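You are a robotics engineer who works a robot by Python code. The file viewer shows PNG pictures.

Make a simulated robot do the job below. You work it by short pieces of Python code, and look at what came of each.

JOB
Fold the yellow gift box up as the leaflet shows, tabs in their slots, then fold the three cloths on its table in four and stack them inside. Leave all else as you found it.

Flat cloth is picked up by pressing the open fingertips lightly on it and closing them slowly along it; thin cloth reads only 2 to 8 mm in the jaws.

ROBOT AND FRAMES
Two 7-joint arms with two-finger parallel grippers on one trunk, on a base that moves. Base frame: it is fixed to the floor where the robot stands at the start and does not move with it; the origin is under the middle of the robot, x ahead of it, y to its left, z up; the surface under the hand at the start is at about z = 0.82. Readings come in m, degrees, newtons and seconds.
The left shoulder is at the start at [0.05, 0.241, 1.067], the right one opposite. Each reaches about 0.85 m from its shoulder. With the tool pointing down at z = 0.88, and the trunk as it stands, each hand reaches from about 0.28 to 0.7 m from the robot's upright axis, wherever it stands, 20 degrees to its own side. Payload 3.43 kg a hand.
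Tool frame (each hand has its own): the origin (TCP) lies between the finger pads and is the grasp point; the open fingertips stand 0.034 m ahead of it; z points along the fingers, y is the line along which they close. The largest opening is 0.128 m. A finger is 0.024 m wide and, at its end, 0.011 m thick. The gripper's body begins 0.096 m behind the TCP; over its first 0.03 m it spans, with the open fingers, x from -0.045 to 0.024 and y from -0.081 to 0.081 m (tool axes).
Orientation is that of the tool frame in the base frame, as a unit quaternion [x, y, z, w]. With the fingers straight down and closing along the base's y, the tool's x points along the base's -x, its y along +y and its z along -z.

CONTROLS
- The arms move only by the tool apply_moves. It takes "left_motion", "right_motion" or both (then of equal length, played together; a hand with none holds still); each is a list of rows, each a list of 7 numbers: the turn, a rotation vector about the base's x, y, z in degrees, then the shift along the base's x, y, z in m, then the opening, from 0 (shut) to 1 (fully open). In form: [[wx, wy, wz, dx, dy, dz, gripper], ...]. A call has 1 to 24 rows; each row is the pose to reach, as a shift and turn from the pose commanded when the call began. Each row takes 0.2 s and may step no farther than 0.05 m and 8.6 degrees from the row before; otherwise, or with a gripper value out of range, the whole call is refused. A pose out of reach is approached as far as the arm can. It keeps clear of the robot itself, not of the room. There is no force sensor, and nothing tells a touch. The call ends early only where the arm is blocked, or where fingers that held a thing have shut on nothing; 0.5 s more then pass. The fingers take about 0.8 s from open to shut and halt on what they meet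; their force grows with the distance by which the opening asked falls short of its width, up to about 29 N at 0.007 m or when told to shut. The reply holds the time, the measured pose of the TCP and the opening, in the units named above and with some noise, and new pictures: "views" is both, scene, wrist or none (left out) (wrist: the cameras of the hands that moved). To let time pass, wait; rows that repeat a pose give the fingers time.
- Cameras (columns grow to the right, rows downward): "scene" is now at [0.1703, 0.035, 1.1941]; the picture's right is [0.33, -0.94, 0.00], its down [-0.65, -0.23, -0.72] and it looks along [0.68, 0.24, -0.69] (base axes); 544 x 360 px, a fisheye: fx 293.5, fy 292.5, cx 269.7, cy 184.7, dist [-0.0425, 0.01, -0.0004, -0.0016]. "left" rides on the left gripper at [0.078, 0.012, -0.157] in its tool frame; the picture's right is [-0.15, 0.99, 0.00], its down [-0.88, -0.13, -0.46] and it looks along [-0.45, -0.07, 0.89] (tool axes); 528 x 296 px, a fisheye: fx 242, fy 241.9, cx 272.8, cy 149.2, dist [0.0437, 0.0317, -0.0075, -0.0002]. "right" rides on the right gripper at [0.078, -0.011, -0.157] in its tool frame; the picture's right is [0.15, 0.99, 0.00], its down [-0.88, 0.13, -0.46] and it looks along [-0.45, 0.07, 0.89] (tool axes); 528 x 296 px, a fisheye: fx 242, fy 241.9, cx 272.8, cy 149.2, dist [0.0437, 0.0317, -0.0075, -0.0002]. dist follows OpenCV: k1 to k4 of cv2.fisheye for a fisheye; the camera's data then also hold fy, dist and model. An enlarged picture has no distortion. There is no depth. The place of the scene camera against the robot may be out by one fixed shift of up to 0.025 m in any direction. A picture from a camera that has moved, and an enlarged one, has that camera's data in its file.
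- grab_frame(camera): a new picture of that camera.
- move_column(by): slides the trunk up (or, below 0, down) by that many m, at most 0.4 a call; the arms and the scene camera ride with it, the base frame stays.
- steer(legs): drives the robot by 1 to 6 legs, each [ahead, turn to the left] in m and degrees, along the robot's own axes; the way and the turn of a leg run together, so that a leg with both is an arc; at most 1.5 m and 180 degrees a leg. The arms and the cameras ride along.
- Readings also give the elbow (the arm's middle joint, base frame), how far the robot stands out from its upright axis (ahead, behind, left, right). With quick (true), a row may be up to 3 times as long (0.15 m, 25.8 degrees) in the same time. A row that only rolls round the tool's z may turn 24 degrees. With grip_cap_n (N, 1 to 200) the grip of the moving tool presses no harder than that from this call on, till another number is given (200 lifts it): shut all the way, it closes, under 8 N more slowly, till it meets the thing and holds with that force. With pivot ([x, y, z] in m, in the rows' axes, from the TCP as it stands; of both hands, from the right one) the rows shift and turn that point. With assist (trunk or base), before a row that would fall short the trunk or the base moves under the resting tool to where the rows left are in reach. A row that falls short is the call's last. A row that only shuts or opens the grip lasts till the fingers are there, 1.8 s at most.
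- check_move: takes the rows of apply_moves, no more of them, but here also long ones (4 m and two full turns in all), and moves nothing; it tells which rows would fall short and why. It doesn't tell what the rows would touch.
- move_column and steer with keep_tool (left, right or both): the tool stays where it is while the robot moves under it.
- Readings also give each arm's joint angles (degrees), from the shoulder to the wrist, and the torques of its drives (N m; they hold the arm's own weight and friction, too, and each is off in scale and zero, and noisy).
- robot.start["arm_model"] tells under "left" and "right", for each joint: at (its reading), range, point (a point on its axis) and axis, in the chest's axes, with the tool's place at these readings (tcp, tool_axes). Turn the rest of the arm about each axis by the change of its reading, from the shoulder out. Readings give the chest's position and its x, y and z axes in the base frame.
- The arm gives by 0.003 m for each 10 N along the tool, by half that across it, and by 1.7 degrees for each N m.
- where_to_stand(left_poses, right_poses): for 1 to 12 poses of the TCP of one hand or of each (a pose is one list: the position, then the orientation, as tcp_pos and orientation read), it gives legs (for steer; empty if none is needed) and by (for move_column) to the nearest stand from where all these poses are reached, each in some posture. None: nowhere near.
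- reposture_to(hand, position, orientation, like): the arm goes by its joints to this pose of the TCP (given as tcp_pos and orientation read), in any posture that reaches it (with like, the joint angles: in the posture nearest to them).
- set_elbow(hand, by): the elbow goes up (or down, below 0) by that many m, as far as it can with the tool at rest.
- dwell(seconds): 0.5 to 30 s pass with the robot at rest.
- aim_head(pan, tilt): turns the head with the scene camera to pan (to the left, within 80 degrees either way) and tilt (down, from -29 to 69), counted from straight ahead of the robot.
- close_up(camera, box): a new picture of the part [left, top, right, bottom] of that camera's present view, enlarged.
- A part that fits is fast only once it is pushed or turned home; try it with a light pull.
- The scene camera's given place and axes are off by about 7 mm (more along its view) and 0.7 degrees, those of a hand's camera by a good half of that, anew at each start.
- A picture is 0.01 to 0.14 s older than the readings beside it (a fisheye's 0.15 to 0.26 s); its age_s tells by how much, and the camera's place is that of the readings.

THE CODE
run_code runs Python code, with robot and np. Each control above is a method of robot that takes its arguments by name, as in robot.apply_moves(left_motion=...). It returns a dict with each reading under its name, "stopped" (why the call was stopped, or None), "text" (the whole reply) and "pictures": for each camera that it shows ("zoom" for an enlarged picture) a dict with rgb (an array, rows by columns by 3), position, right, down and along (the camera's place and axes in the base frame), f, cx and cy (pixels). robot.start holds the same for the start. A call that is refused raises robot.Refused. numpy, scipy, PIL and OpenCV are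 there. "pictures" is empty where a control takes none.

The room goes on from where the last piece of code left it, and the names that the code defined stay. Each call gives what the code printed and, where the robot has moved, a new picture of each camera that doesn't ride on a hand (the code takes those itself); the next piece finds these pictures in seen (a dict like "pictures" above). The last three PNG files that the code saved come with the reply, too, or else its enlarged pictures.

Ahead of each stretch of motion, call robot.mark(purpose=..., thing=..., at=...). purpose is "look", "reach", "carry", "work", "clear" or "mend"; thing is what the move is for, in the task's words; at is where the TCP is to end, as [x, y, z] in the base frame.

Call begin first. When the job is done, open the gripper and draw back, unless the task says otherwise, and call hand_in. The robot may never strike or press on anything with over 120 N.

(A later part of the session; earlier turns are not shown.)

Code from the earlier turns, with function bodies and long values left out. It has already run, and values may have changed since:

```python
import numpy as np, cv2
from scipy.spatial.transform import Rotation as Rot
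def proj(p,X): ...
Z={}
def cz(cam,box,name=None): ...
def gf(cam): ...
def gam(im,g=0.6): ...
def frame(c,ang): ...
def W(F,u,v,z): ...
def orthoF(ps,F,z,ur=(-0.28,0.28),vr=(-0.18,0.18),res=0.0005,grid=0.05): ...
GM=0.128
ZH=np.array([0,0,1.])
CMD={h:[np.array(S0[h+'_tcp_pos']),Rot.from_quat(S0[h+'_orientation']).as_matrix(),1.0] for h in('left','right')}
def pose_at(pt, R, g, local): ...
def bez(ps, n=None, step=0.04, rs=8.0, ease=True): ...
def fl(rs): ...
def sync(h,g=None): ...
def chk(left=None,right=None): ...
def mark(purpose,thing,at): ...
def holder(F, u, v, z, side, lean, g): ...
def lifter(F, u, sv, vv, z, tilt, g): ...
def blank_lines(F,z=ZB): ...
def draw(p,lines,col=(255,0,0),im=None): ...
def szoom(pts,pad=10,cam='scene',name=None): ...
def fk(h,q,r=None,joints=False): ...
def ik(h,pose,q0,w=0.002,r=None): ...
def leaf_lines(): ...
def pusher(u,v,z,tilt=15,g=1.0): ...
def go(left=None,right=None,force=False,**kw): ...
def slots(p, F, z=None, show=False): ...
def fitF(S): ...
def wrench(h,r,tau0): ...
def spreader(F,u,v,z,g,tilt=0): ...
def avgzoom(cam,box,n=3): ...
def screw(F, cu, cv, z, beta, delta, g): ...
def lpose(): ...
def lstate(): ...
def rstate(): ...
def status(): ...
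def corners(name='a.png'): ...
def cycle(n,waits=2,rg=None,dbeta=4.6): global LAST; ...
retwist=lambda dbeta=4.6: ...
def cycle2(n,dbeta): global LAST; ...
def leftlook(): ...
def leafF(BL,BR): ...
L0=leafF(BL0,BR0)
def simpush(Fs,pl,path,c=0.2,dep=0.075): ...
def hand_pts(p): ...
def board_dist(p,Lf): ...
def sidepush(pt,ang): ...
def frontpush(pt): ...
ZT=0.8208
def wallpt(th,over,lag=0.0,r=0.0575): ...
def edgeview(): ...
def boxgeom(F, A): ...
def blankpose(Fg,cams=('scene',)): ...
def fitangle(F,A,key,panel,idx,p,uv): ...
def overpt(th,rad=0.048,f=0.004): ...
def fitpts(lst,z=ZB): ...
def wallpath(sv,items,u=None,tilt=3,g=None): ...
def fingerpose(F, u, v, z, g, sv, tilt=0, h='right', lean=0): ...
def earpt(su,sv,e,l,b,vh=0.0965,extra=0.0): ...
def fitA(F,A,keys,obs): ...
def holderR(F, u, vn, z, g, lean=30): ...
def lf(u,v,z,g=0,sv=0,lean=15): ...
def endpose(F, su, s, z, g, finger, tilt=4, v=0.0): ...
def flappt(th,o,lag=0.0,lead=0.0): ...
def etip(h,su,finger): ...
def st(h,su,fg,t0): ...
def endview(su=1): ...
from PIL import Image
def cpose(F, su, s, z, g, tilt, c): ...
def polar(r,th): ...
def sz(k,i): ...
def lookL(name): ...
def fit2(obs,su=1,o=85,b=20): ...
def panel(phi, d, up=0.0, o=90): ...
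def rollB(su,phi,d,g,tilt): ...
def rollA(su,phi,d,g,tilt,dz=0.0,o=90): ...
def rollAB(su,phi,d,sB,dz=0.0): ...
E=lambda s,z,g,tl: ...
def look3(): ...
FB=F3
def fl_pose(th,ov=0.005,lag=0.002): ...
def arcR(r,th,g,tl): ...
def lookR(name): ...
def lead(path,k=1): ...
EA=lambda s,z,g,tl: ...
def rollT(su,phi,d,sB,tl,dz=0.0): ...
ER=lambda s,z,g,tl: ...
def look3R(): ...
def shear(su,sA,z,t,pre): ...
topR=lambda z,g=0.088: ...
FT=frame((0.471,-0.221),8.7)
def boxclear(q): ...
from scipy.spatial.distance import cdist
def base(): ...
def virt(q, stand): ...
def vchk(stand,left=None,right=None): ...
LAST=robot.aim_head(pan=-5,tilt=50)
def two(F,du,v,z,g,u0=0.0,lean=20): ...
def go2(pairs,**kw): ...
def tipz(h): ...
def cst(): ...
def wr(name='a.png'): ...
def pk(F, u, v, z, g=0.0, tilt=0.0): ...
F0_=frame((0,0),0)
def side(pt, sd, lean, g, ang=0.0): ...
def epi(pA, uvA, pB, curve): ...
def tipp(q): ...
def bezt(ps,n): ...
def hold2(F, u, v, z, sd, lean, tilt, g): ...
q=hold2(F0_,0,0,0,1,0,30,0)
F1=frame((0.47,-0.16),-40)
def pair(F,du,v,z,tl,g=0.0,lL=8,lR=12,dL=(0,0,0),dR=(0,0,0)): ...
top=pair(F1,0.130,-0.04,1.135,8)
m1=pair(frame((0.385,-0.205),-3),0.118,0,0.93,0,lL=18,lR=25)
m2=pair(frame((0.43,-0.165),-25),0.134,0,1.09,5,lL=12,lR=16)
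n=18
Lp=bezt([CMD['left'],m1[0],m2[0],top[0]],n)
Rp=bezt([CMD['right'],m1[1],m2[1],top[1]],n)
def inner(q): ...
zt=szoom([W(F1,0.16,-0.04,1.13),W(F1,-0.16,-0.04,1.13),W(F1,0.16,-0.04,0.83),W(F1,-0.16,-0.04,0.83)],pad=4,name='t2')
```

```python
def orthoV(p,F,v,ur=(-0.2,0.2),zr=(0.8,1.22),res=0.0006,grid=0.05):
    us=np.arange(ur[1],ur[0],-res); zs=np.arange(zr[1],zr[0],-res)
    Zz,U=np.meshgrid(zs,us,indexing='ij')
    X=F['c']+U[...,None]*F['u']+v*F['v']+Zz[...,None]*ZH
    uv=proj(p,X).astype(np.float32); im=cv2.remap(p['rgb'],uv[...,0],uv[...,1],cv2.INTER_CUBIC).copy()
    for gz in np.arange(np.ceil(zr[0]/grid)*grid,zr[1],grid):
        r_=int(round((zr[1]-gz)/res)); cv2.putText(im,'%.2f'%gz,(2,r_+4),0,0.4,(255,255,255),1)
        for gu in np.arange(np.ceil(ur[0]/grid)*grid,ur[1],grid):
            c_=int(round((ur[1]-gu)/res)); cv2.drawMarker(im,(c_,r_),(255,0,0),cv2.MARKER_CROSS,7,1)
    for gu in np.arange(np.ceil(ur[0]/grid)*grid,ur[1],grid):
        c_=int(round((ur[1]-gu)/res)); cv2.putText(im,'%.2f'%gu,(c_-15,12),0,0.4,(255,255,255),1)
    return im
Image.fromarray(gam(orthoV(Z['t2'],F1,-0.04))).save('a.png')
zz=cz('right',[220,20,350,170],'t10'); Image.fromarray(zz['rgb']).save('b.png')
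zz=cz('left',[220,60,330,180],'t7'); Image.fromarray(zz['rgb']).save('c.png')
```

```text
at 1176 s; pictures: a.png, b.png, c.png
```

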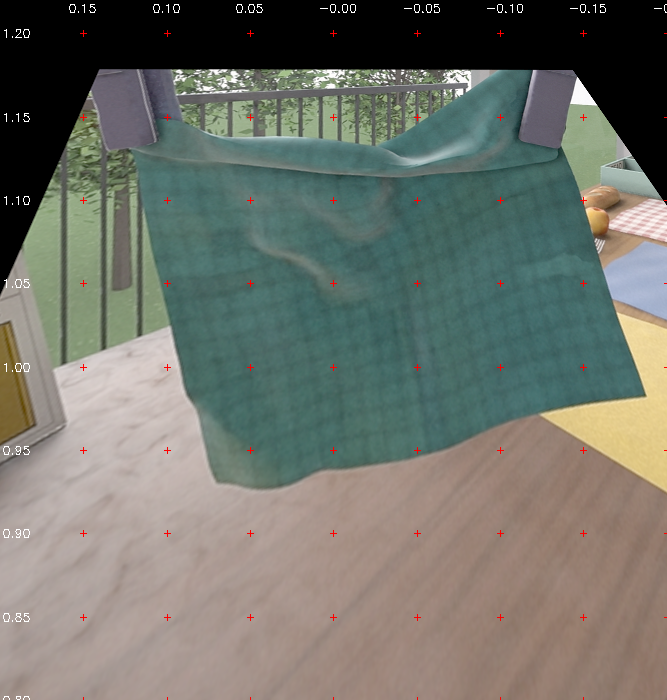

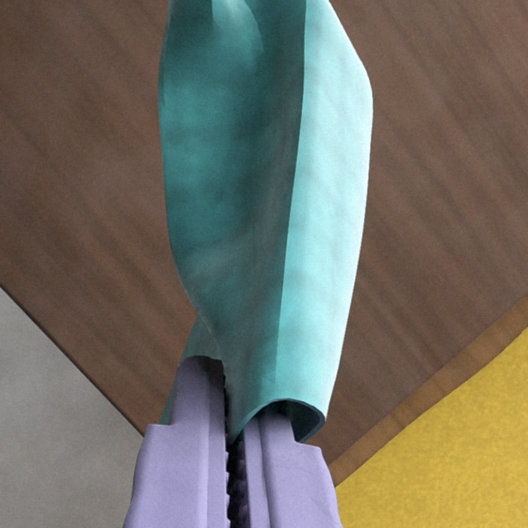

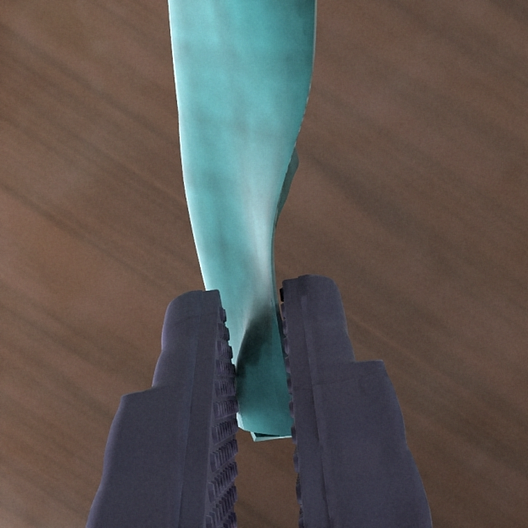

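```python
F4=frame((0.49,-0.16),-10)
ctl=[(CMD['left'],CMD['right']),pair(frame((0.49,-0.16),-25),0.134,0.06,1.13,25),pair(F4,0.133,0.165,1.10,42,lL=12,lR=15),pair(F4,0.132,0.16,1.065,42,lL=12,lR=15)]
Lp=bezt([c[0] for c in ctl],11); Rp=bezt([c[1] for c in ctl],11)
lay=[pair(F4,0.132,v,z,tl,lL=ll,lR=ll+8) for v,z,tl,ll in((0.145,1.05,41,12),(0.125,1.035,39,12),(0.10,1.018,37,13),(0.075,0.999,34,14),(0.05,0.978,31,15),(0.025,0.955,28,16),(0.0,0.931,25,17),(-0.025,0.906,22,18),(-0.05,0.881,20,19),(-0.072,0.859,18,20),(-0.09,0.844,17,20),(-0.103,0.837,16,20),(-0.108,0.836,16,20),(-0.108,0.836,16,20))]
Lp+=[x[0] for x in lay]; Rp+=[x[1] for x in lay]
print([(np.linalg.norm(inner(a)-inner(b)).round(3)) for a,b in zip(Lp,Rp)]); print(min(board_dist(a,L0) for a in Lp))
mark('mend','teal cloth',Lp[-1][0])
go(left=Lp,right=Rp); cst()
wr()
zt=szoom([W(F4,0.17,-0.17,0.82),W(F4,-0.17,-0.17,0.82),W(F4,0.17,0.17,0.82),W(F4,-0.17,0.17,0.82)],pad=4,name='t2'); Image.fromarray(zt['rgb']).save('b.png')
```

```text
[np.float64(0.216), np.float64(0.216), np.float64(0.216), np.float64(0.217), np.float64(0.218), np.float64(0.219), np.float64(0.22), np.float64(0.221), np.float64(0.222), np.float64(0.222), np.float64(0.222), np.float64(0.223), np.float64(0.223), np.float64(0.223), np.float64(0.224), np.float64(0.225), np.float64(0.225), np.float64(0.226), np.float64(0.226), np.float64(0.227), np.float64(0.228), np.float64(0.228), np.float64(0.228), np.float64(0.228), np.float64(0.228)]
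0.21428278115512242
t 1181.8
left tcp [ 0.3963 -0.0095  0.8708] err mm [-0.5 -0.3  0.1] deg 0.14 gap 0.0117 q [101.7, 43.0, -98.9, 129.4, -99.2, 63.0, -2.6]
right tcp [ 0.3524 -0.2749  0.871 ] err mm [-0.6  0.4  0. ] deg 0.22 gap 0.0023 q [103.0, 75.0, -103.0, 125.4, -75.9, 59.6, -46.5]
{'left': (np.float64(0.0154), 0.0117), 'right': (np.float64(0.0153), 0.0023)}
at 1182 s; pictures: scene, a.png, b.png
```

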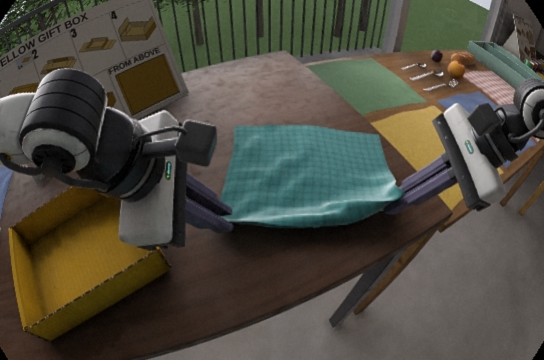

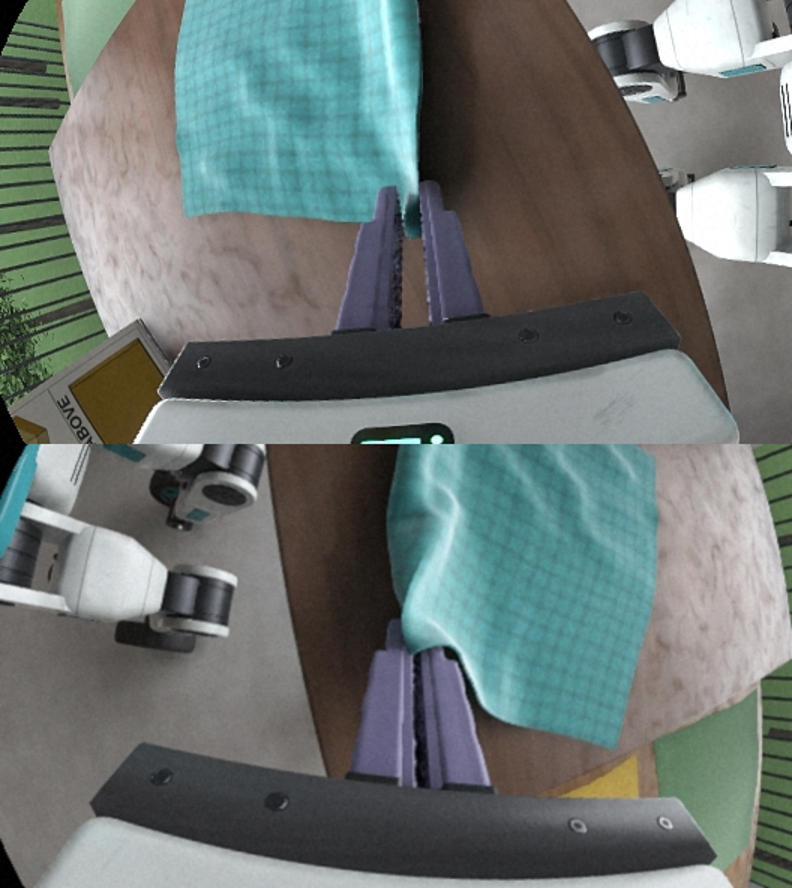

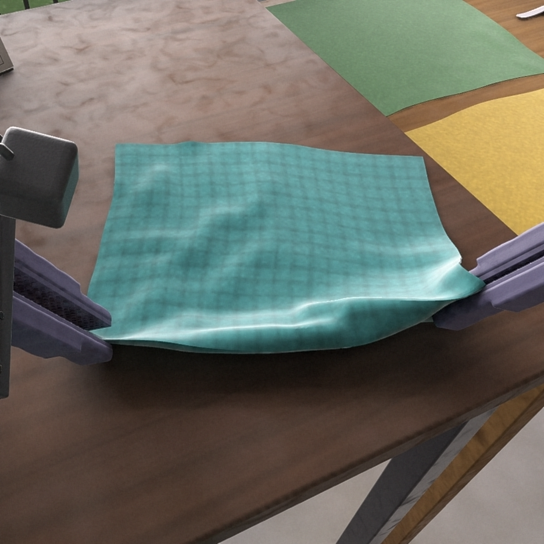

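```python
o1=pair(F4,0.132,-0.110,0.836,16,0.03,20,28); o2=pair(F4,0.134,-0.113,0.836,16,0.04,20,28)
o3=pair(F4,0.145,-0.115,0.845,16,0.045,20,28,dR=(-0.018,0,-0.004)); o4=pair(F4,0.15,-0.11,0.89,12,0.05,20,26,dR=(-0.025,0,0))
o5=pair(F4,0.11,-0.05,0.925,4,0.055,20,22)
ap=two(F4,0.088,0.0,0.868,0.055)
Lp=[o1[0],o2[0],o2[0],o3[0]]+bezt([o3[0],o4[0],o5[0],ap[0]],8)+[ap[0]]; Rp=[o1[1],o2[1],o2[1],o3[1]]+bezt([o3[1],o4[1],o5[1],ap[1]],8)+[ap[1]]
print([boxclear(a) for a in Lp])
mark('clear','teal cloth',ap[0][0])
go(left=Lp,right=Rp); cst()
pl,pr=wr()
Image.fromarray(np.hstack([orthoF(p_,F4,0.822,(-0.19,0.19),(-0.19,0.19),0.0007) for p_ in(pl,pr)])).save('b.png')
```

```text
[np.float64(1.003), np.float64(1.003), np.float64(1.003), np.float64(1.012), np.float64(1.023), np.float64(1.043), np.float64(0.98), np.float64(0.993), np.float64(1.051), None, None, None, None]
t 1185.0
left tcp [ 0.5054 -0.0728  0.9039] err mm [ 0.1  0.2 -0.2] deg 0.42 gap 0.0547 q [99.1, 23.4, -92.9, 82.4, -71.4, 75.0, -32.2]
right tcp [ 0.4748 -0.2469  0.904 ] err mm [ 0.1  0.1 -0.1] deg 0.13 gap 0.0552 q [104.2, 42.6, -100.4, 88.5, -65.0, 75.5, -47.4]
{'left': (np.float64(0.047), 0.0547), 'right': (np.float64(0.0471), 0.0552)}
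at 1185 s; pictures: scene, a.png, b.png
```

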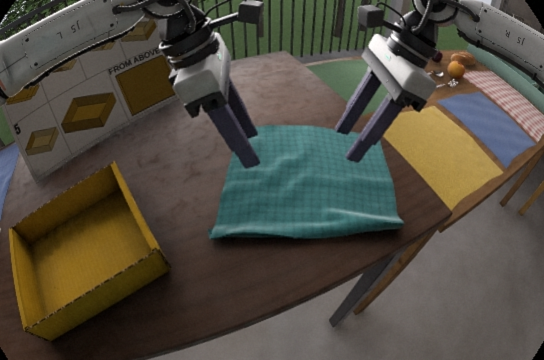

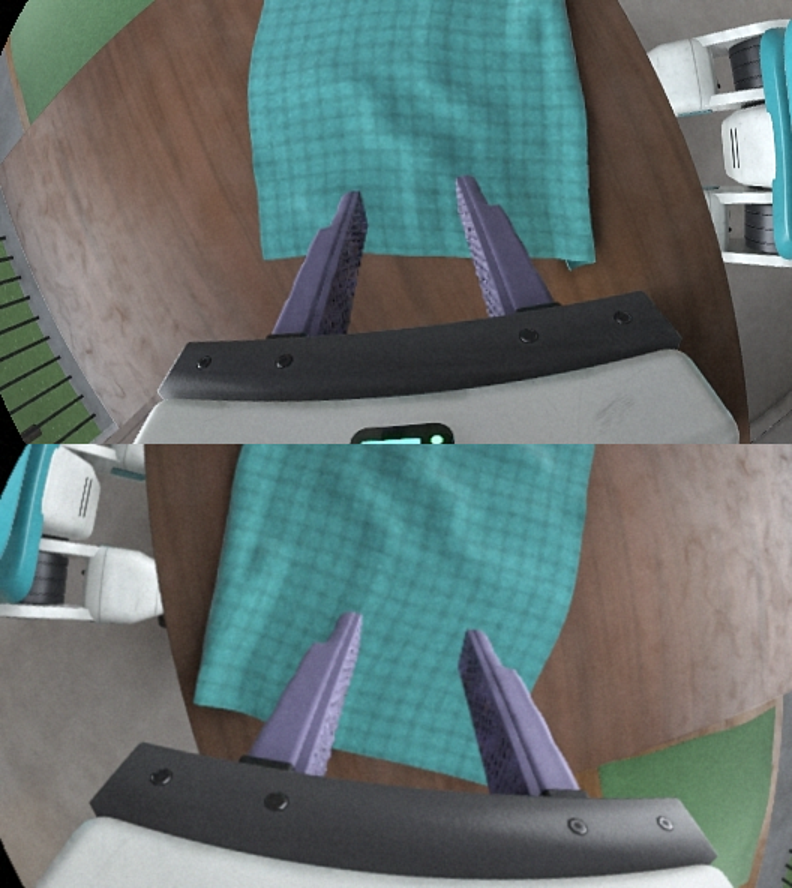

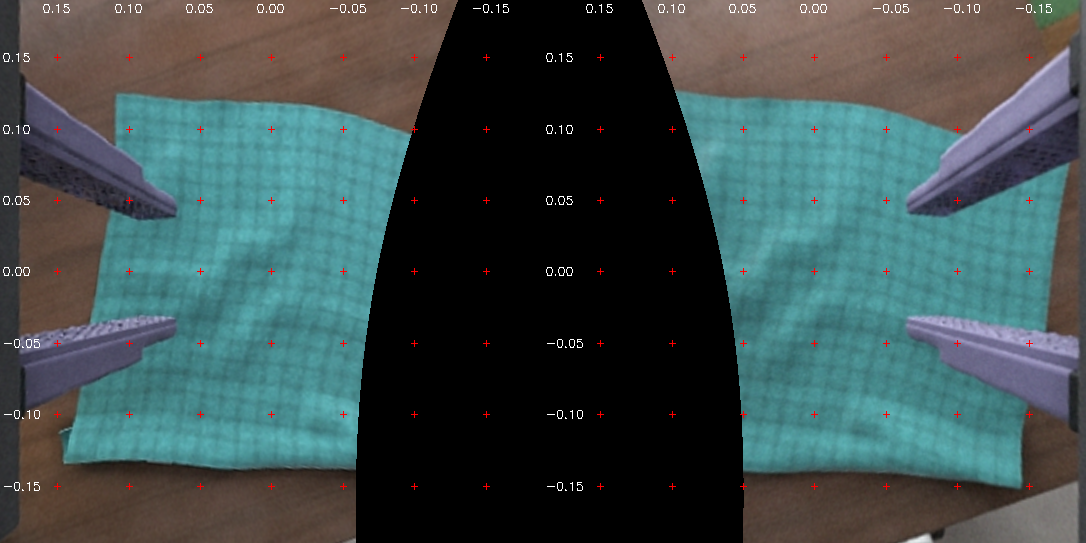

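```python
def enh(im,k=3.0):
    g=cv2.cvtColor(im,cv2.COLOR_RGB2GRAY).astype(np.float32); b=cv2.GaussianBlur(g,(0,0),12); s=cv2.GaussianBlur(g,(0,0),1.2)
    return np.clip(im.astype(np.float32)+k*(s-b)[...,None],0,255).astype(np.uint8)
zl=szoom([W(F4,0.13,0.13,0.82),W(F4,0.14,-0.14,0.82),W(F4,-0.03,0.13,0.82),W(F4,-0.03,-0.14,0.82)],pad=2,cam='left',name='u1')
zr=szoom([W(F4,-0.17,0.1,0.82),W(F4,-0.15,-0.15,0.82),W(F4,0.0,0.13,0.82),W(F4,0.0,-0.14,0.82)],pad=2,cam='right',name='u2')
zs_=szoom([W(F4,0.15,-0.15,0.82),W(F4,-0.17,-0.16,0.82),W(F4,0.13,0.14,0.82),W(F4,-0.19,0.11,0.82)],pad=2,name='u3')
a=orthoF(zl,F4,0.822,(-0.02,0.16),(-0.16,0.14),0.0004,None); b=orthoF(zr,F4,0.822,(-0.19,-0.02),(-0.16,0.14),0.0004,None)
def gridF(im,ur,vr,res,grid=0.05):
    im=im.copy()
    for gv in np.arange(np.ceil(vr[0]/grid)*grid,vr[1],grid):
        r_=int(round((vr[1]-gv)/res)); cv2.putText(im,'%.2f'%gv,(2,r_+4),0,0.4,(255,255,255),1)
        for gu in np.arange(np.ceil(ur[0]/grid)*grid,ur[1],grid):
            c_=int(round((ur[1]-gu)/res)); cv2.drawMarker(im,(c_,r_),(255,0,0),cv2.MARKER_CROSS,7,1)
    for gu in np.arange(np.ceil(ur[0]/grid)*grid,ur[1],grid):
        c_=int(round((ur[1]-gu)/res)); cv2.putText(im,'%.2f'%gu,(c_-15,12),0,0.4,(255,255,255),1)
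    return im
Image.fromarray(gridF(enh(np.hstack([a,b]),2),(-0.19,0.16),(-0.16,0.14),0.0004)).save('a.png')
a=orthoF(Z['t3l'],FT,0.822,(0.0,0.17),(-0.17,0.17),0.00045,None); b=orthoF(Z['t3r'],FT,0.822,(-0.17,0.0),(-0.17,0.17),0.00045,None)
Image.fromarray(gridF(enh(np.hstack([a,b]),2),(-0.17,0.17),(-0.17,0.17),0.00045)).save('b.png')
```

```text
at 1185 s; pictures: a.png, b.png
```

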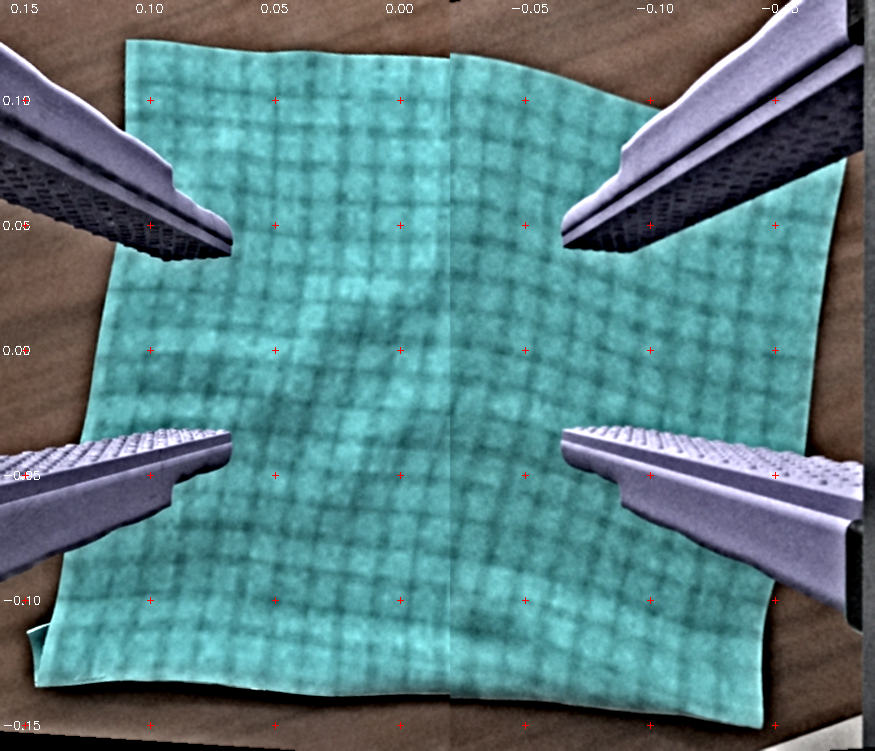

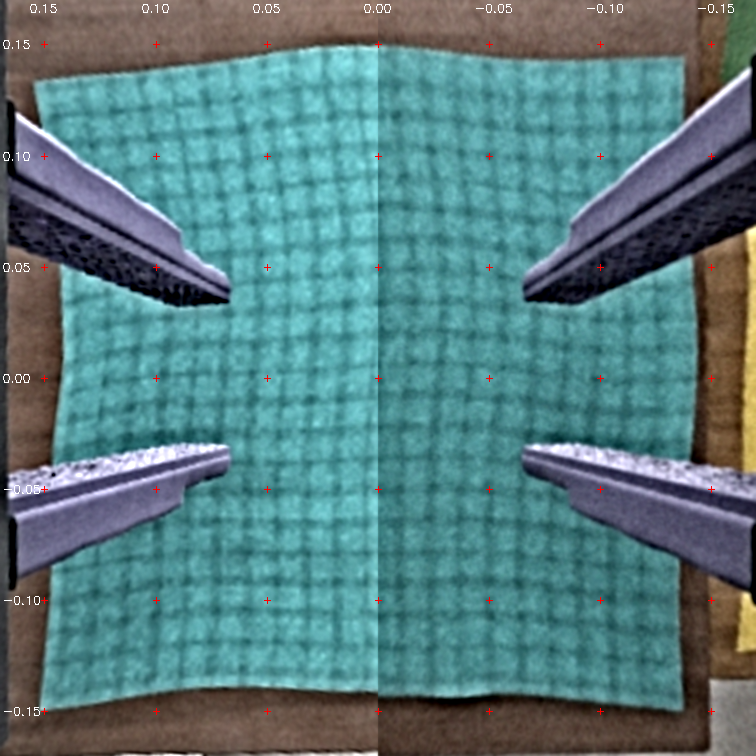

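```python
FL_=frame(W(F4,0.064,-0.0222,0)[:2],-16); FR_=frame(W(F4,-0.107,-0.0525,0)[:2],-21)
def pp(z,g,dv=0.0,lean=20): return holder(FL_,0,dv,z,1,lean,g/GM),holder(FR_,0,dv,z,-1,lean,g/GM)
F1=frame((0.455,-0.15),-35)
seq=[(0.03,0.985,10),(0.11,0.975,25),(0.03,0.9,18),(-0.05,0.83,12)]
print(vchk(base(),[hold2(F1,0.087,v,z,1,20,t,0) for v,z,t in seq],[hold2(F1,-0.087,v,z,-1,20,t,0) for v,z,t in seq]))
zc=ZT-0.001
Lp=bez([CMD['left'],pp(0.85,0.055)[0],pp(0.826,0.055)[0]],4)+[pp(zc,0.055)[0]]; Rp=bez([CMD['right'],pp(0.85,0.055)[1],pp(0.826,0.055)[1]],4)+[pp(zc,0.055)[1]]
mark('reach','teal cloth',Lp[-1][0])
go(left=Lp,right=Rp,quiet=True); cst()
mark('work','teal cloth',Lp[-1][0])
t_=LAST['t']
go2([pp(zc,0.0)],quiet=True,grip_cap_n=5); cst(); print(LAST['t']-t_)
wr()
```

```text
every row is in reach
{'left': (np.float64(0.0003), 0.0547), 'right': (np.float64(0.0008), 0.0552)}
{'left': (np.float64(0.0003), 0.0117), 'right': (np.float64(0.0009), 0.003)}
4.399999999999864
at 1191 s; pictures: scene, a.png
```

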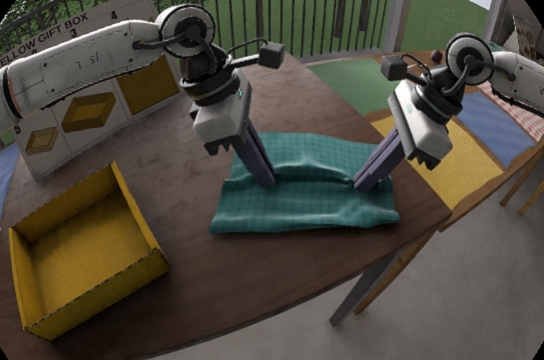

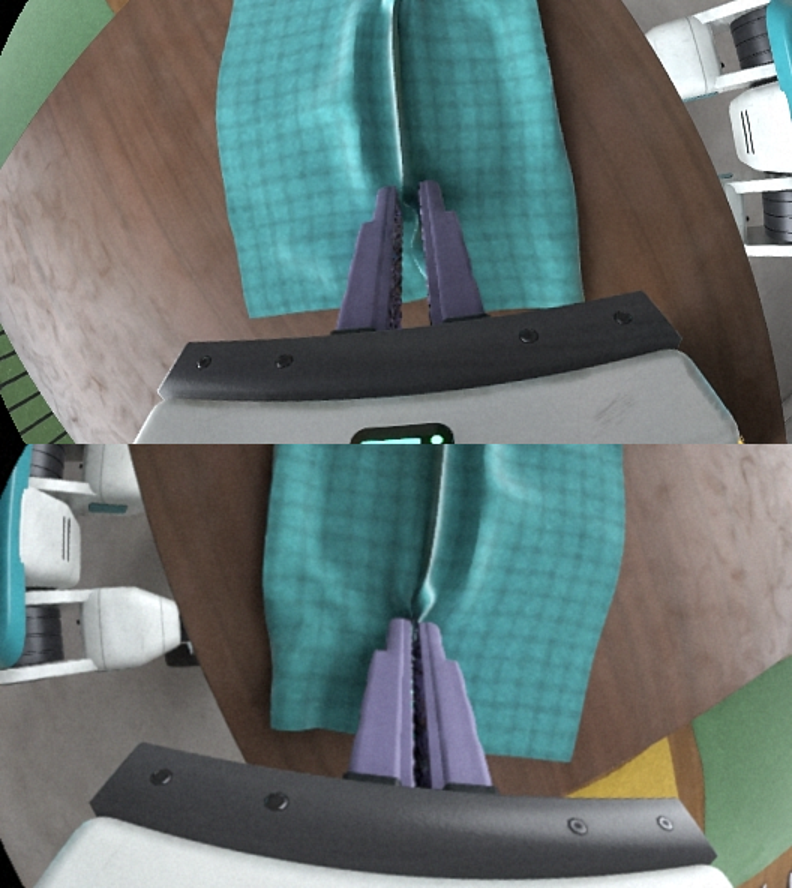

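```python
zz=cz('left',[235,100,305,200],'t7'); Image.fromarray(gam(zz['rgb'])).save('a.png')
zz=szoom([W(FL_,0.07,0,0.82),W(FL_,-0.06,0,0.82),W(FL_,0,0.03,0.85),W(FL_,0,-0.04,0.82)],pad=3); Image.fromarray(gam(zz['rgb'])).save('b.png')
pl=gf('left'); pr=gf('right')
Image.fromarray(np.hstack([orthoF(p_,F4,0.822,(-0.19,0.19),(-0.19,0.19),0.0007) for p_ in(pl,pr)])).save('c.png')
```

```text
at 1191 s; pictures: a.png, b.png, c.png
```

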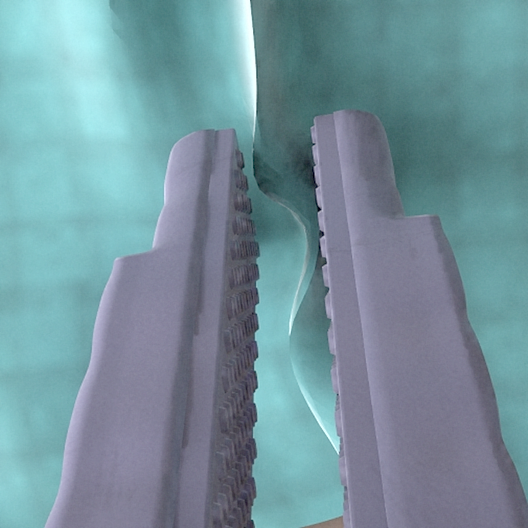

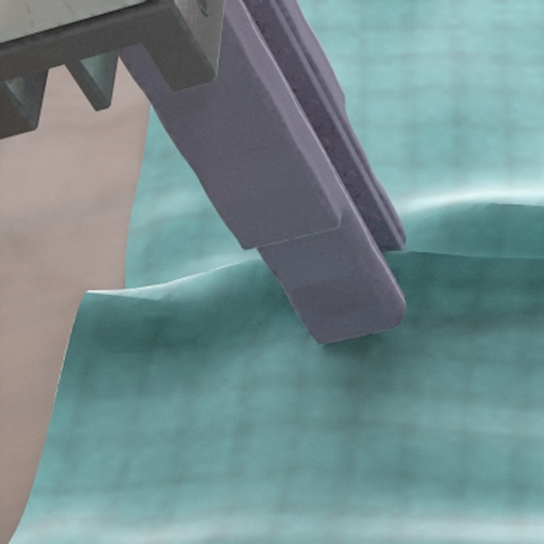

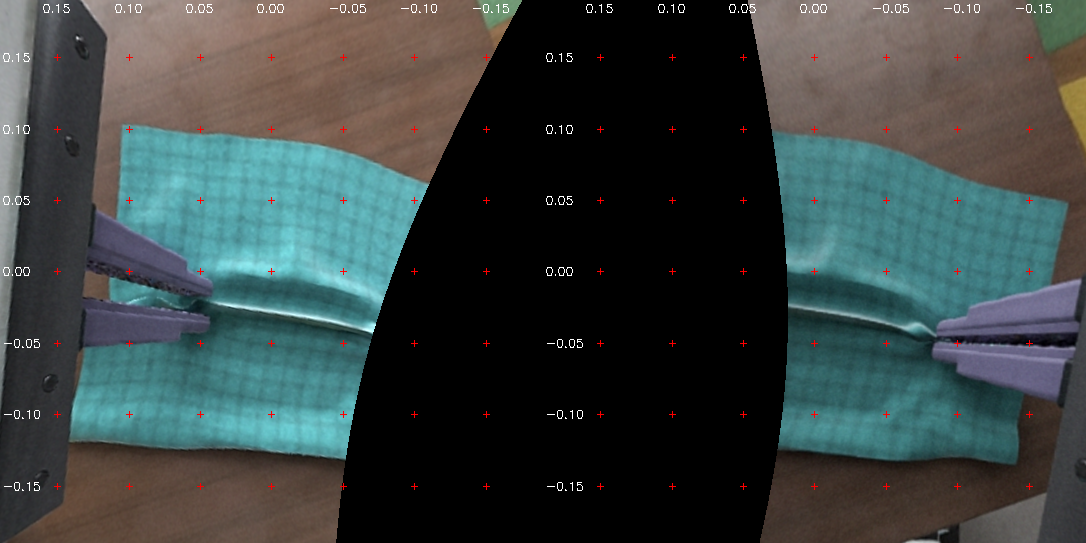

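```python
a0=pp(zc,0.0); a1=pp(0.90,0.0); a2=pp(0.98,0.0)
top=(hold2(F1,0.088,0.085,0.992,1,20,18,0),hold2(F1,-0.088,0.085,0.992,-1,20,18,0))
m=(hold2(F1,0.088,0.04,0.995,1,20,8,0),hold2(F1,-0.088,0.04,0.995,-1,20,8,0))
Lp=[pp(zc+0.0006,0)[0],pp(zc+0.0015,0)[0]]+bezt([pp(zc+0.0015,0)[0],a1[0],a2[0],m[0],top[0]],14); Rp=[pp(zc+0.0006,0)[1],pp(zc+0.0015,0)[1]]+bezt([pp(zc+0.0015,0)[1],a1[1],a2[1],m[1],top[1]],14)
print([(np.linalg.norm(inner(a)-inner(b)).round(3)) for a,b in zip(Lp,Rp)])
mark('work','teal cloth',top[0][0])
go(left=Lp+[top[0]]*2,right=Rp+[top[1]]*2,grip_cap_n=200,quiet=True); cst()
wr()
zt=szoom([W(F1,0.16,0.085,1.02),W(F1,-0.16,0.085,1.02),W(F1,0.16,0.085,0.81),W(F1,-0.16,0.085,0.81)],pad=4,name='t2'); Image.fromarray(gam(orthoV(zt,F1,0.085,(-0.18,0.18),(0.8,1.04),0.0005))).save('b.png')
```

```text
[np.float64(0.135), np.float64(0.135), np.float64(0.135), np.float64(0.135), np.float64(0.135), np.float64(0.135), np.float64(0.134), np.float64(0.134), np.float64(0.134), np.float64(0.134), np.float64(0.135), np.float64(0.135), np.float64(0.136), np.float64(0.137), np.float64(0.137), np.float64(0.137)]
{'left': (np.float64(0.1709), 0.0074), 'right': (np.float64(0.1711), 0.0028)}
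at 1195 s; pictures: scene, a.png, b.png
```

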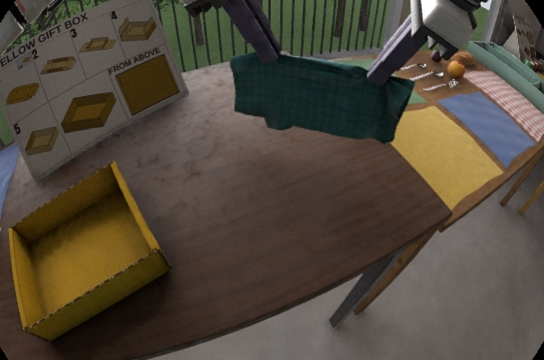

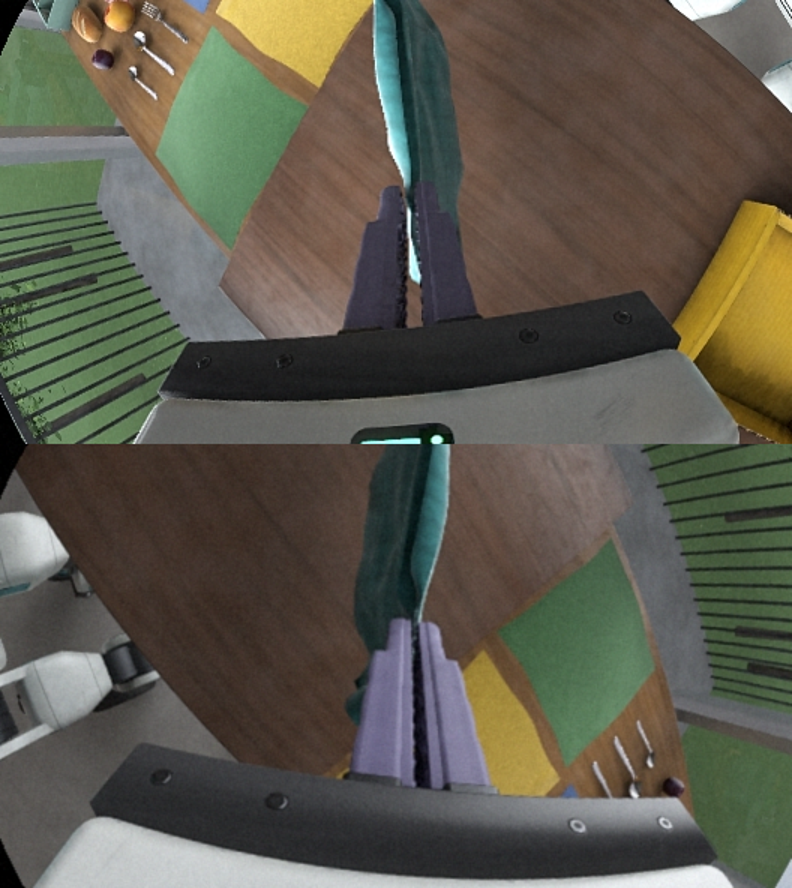

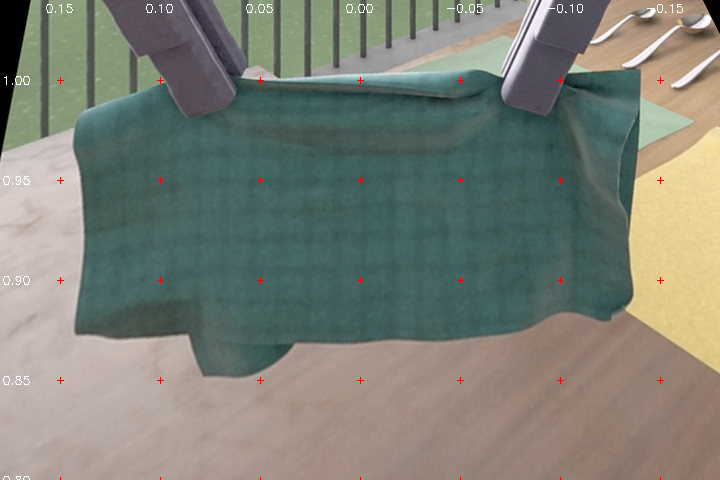

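```python
z1=szoom([W(F1,0.15,0.085,0.91),W(F1,0.0,0.085,0.91),W(F1,0.15,0.085,0.84),W(F1,0.0,0.085,0.84)],pad=2,name='u4')
z2=szoom([W(F1,-0.15,0.085,0.97),W(F1,-0.02,0.085,0.91),W(F1,-0.15,0.085,0.86),W(F1,-0.02,0.085,0.86)],pad=2,name='u5')
Image.fromarray(np.hstack([gam(gam(z1['rgb'])),gam(gam(z2['rgb']))])).save('a.png')
zz=cz('left',[235,0,335,150],'t7'); z3=cz('right',[215,0,315,200],'t10')
Image.fromarray(np.hstack([gam(zz['rgb']),gam(z3['rgb'])])).save('b.png')
```

```text
at 1195 s; pictures: a.png, b.png
```

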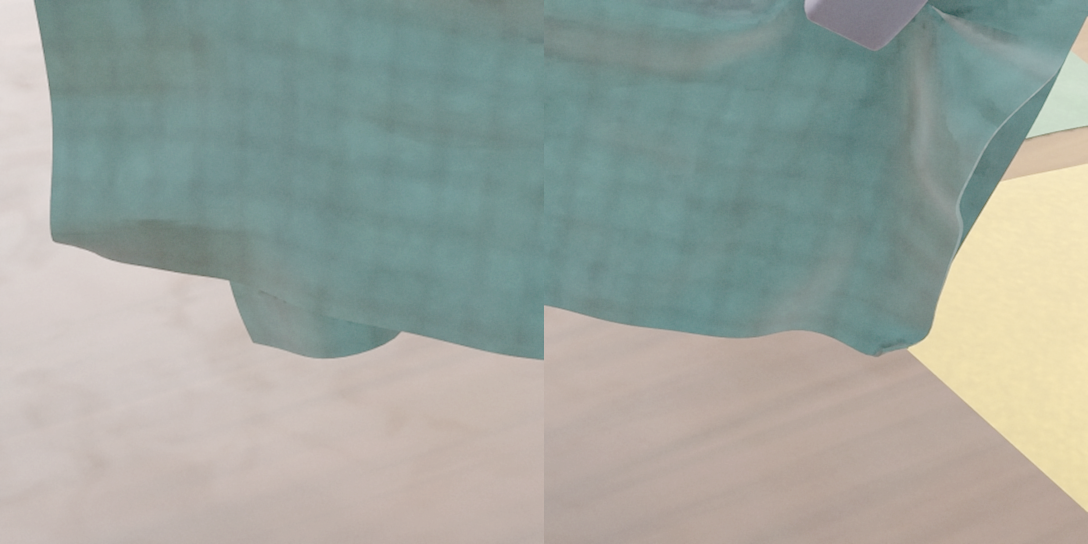

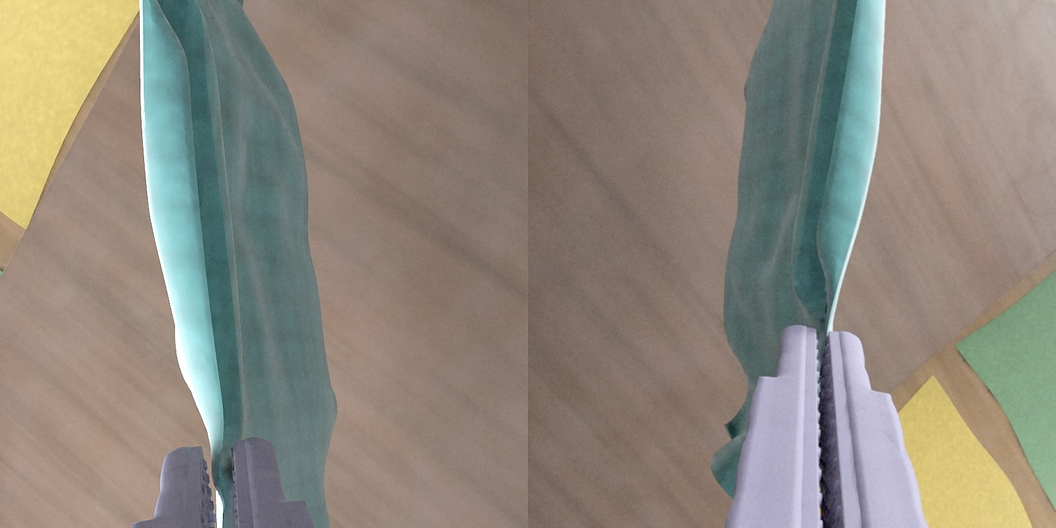

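```python
def hold3(F,u,v,z,sd,lean0,lean,tilt,g=0.0):
    # as hold2 with lean0, then leaned to 'lean' about the middle of the pinched ridge
    q=hold2(F,u,v,z,sd,lean0,tilt,g); c=q[0]+q[1]@np.array([0,0,0.028])
    q2=hold2(F,u,v,z,sd,lean,tilt,g); return pose_at(c,q2[1],q[2],[0,0,0.028])
st_=(hold3(F1,0.091,0.108,0.985,1,20,6,24),hold3(F1,-0.089,0.108,0.985,-1,20,20,24))
print(cdist(hand_pts(st_[0]),hand_pts(st_[1])).min())
Lp=bezt([CMD['left'],st_[0]],4); Rp=bezt([CMD['right'],st_[1]],4)
go(left=Lp+[Lp[-1]]*2,right=Rp+[Rp[-1]]*2,quiet=True); cst()
zt=szoom([W(F1,0.16,0.108,1.02),W(F1,-0.16,0.108,1.02),W(F1,0.16,0.108,0.81),W(F1,-0.16,0.108,0.81)],pad=4,name='t2'); Image.fromarray(gam(orthoV(zt,F1,0.108,(-0.18,0.18),(0.8,1.04),0.0005))).save('b.png')
wr()
```

```text
0.03698846044631497
{'left': (np.float64(0.1671), 0.0071), 'right': (np.float64(0.164), 0.0028)}
at 1197 s; pictures: scene, b.png, a.png
```

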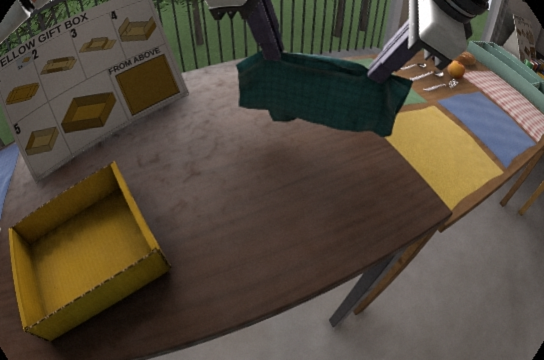

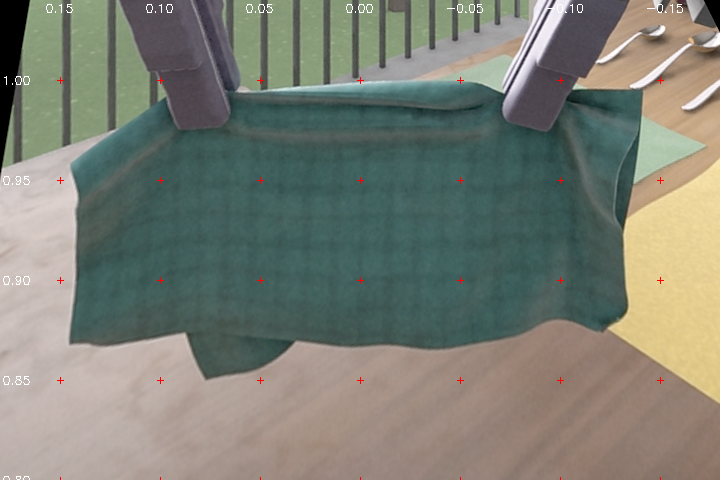

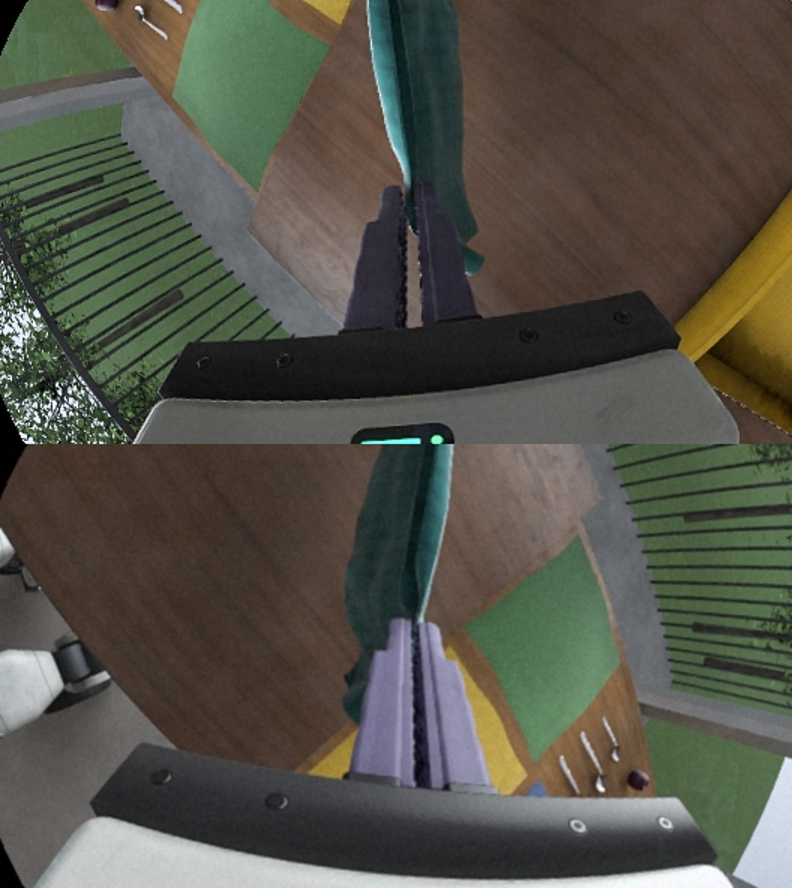

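```python
pts=[(0.103,0.981,24,7),(0.09,0.971,23,9),(0.073,0.958,22,11),(0.055,0.943,20,13),(0.037,0.926,18,15),(0.019,0.908,16,17),(0.001,0.889,14,19),(-0.016,0.870,12,20),(-0.032,0.853,10,20),(-0.045,0.840,9,20),(-0.055,0.832,8,20),(-0.060,0.830,8,20),(-0.060,0.830,8,20)]
Lp=[hold3(F1,0.091,v,z,1,20,ln,t) for v,z,t,ln in pts]; Rp=[hold3(F1,-0.089,v,z,-1,20,20,t) for v,z,t,ln in pts]
mark('work','teal cloth',Lp[-1][0])
go(left=Lp,right=Rp,quiet=True); cst()
pl,pr=wr()
zt=szoom([W(F1,0.17,-0.1,0.82),W(F1,-0.17,-0.1,0.82),W(F1,0.17,0.1,0.82),W(F1,-0.17,0.1,0.82)],pad=2,name='t2'); Image.fromarray(zt['rgb']).save('b.png')
Image.fromarray(np.hstack([orthoF(p_,F1,0.823,(-0.19,0.19),(-0.12,0.13),0.0007) for p_ in(pl,pr)])).save('c.png')
```

```text
{'left': (np.float64(0.0094), 0.0071), 'right': (np.float64(0.0093), 0.0028)}
at 1200 s; pictures: scene, a.png, b.png, c.png
```

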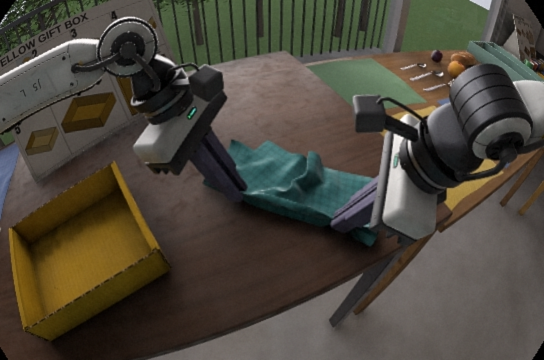

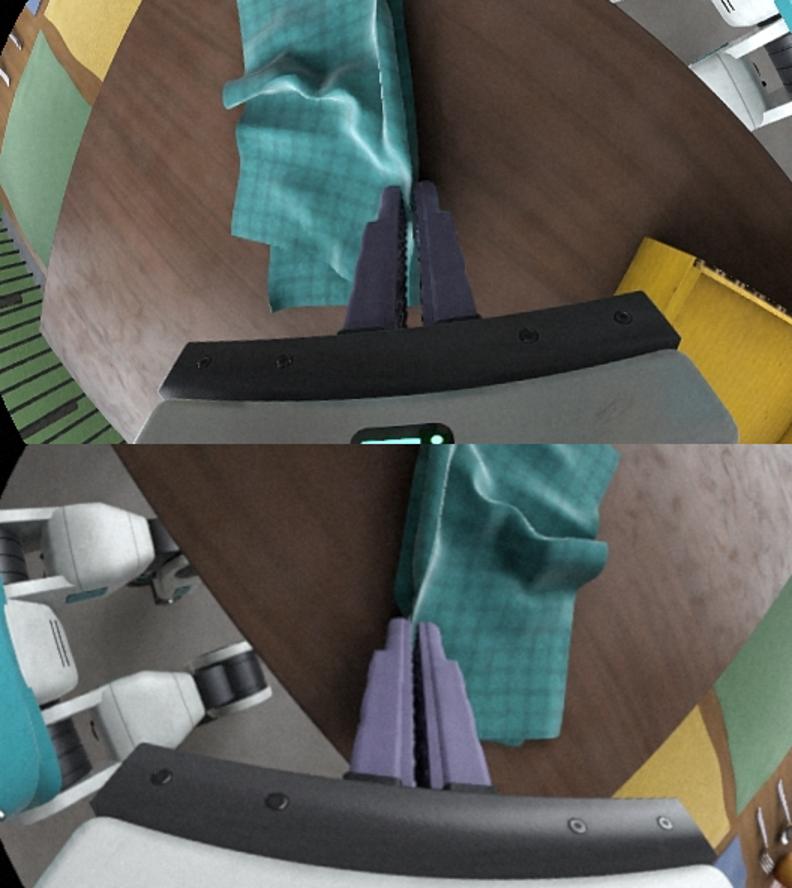

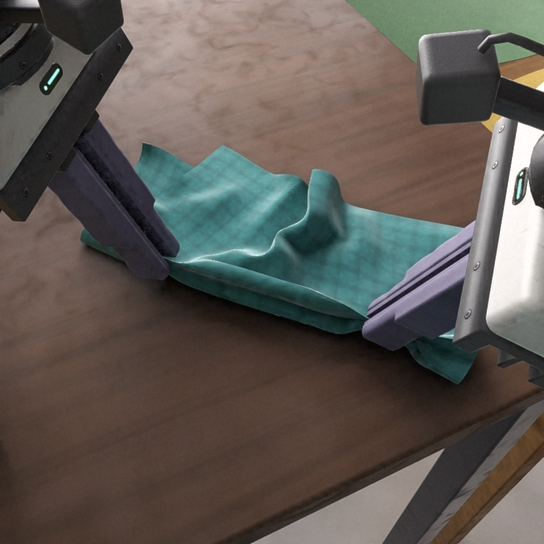

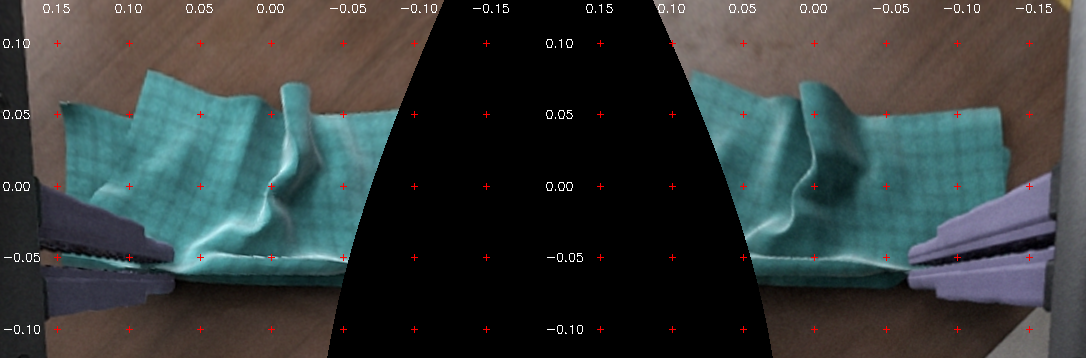

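```python
def F2of(u,v,F=None):
    F=F or F1; return frame(W(F,u,v,0)[:2],F['ang']+90)
def relq(q,g,d=(0,0,0)): return [q[0]+np.array(d,float),q[1],g/GM]
cl,cr=CMD['left'],CMD['right']; nv=-F1['v']
l1=relq(cl,0.03,0.004*nv+[0,0,0.001]); r1=relq(cr,0.03,0.004*nv+[0,0,0.001])
l2=relq(cl,0.036,0.007*nv+[0,0,0.006]); r2=relq(cr,0.036,0.007*nv+[0,0,0.006])
aL=holder(F2of(0.068,0.066),0,0,0.875,1,28,0.0)
aR=holder(F2of(-0.10,0.05),0,0,0.92,-1,28,0.055/GM)
Lp=[l1,l1,l2]+bez([l2,relq(cl,0.036,0.012*nv+[0,0,0.09]),holder(F2of(0.10,0.02),0,0,0.94,1,28,0.015/GM),aL],14,rs=8.4)
Rp=[r1,r1,r2]+bez([r2,relq(cr,0.036,0.012*nv+[0,0,0.09]),holder(F2of(-0.13,0.03),0,0,0.95,-1,28,0.05/GM),aR],len(Lp)-3,rs=8.4)
print(len(Lp),len(Rp),[cdist(hand_pts(a),hand_pts(b)).min().round(3) for a,b in zip(Lp,Rp)])
mark('clear','teal cloth',aL[0])
go(left=Lp+[aL],right=Rp+[aR]); cst()
pl,pr=wr()
Image.fromarray(np.hstack([orthoF(p_,F1,0.823,(-0.19,0.19),(-0.12,0.13),0.0007) for p_ in(pl,pr)])).save('c.png')
zt=szoom([W(F1,0.17,-0.1,0.82),W(F1,-0.17,-0.1,0.82),W(F1,0.17,0.1,0.82),W(F1,-0.17,0.1,0.82)],pad=2,name='t2'); Image.fromarray(zt['rgb']).save('b.png')
```

```text
17 17 [np.float64(0.079), np.float64(0.079), np.float64(0.079), np.float64(0.081), np.float64(0.088), np.float64(0.091), np.float64(0.087), np.float64(0.085), np.float64(0.085), np.float64(0.087), np.float64(0.092), np.float64(0.098), np.float64(0.106), np.float64(0.099), np.float64(0.087), np.float64(0.066), np.float64(0.052)]
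t 1203.8
left tcp [ 0.5438 -0.1291  0.9108] err mm [ 0.1 -0.   0.1] deg 0.26 gap 0.0 q [106.9, 13.2, -102.6, 87.5, -95.1, 64.2, 53.0]
right tcp [ 0.443  -0.2641  0.9552] err mm [ 0.  -0.4 -0.5] deg 0.06 gap 0.0554 q [102.7, 29.0, -95.2, 62.4, -55.5, 109.9, -116.2]
{'left': (np.float64(0.0543), 0.0), 'right': (np.float64(0.0988), 0.0554)}
at 1204 s; pictures: scene, a.png, c.png, b.png
```

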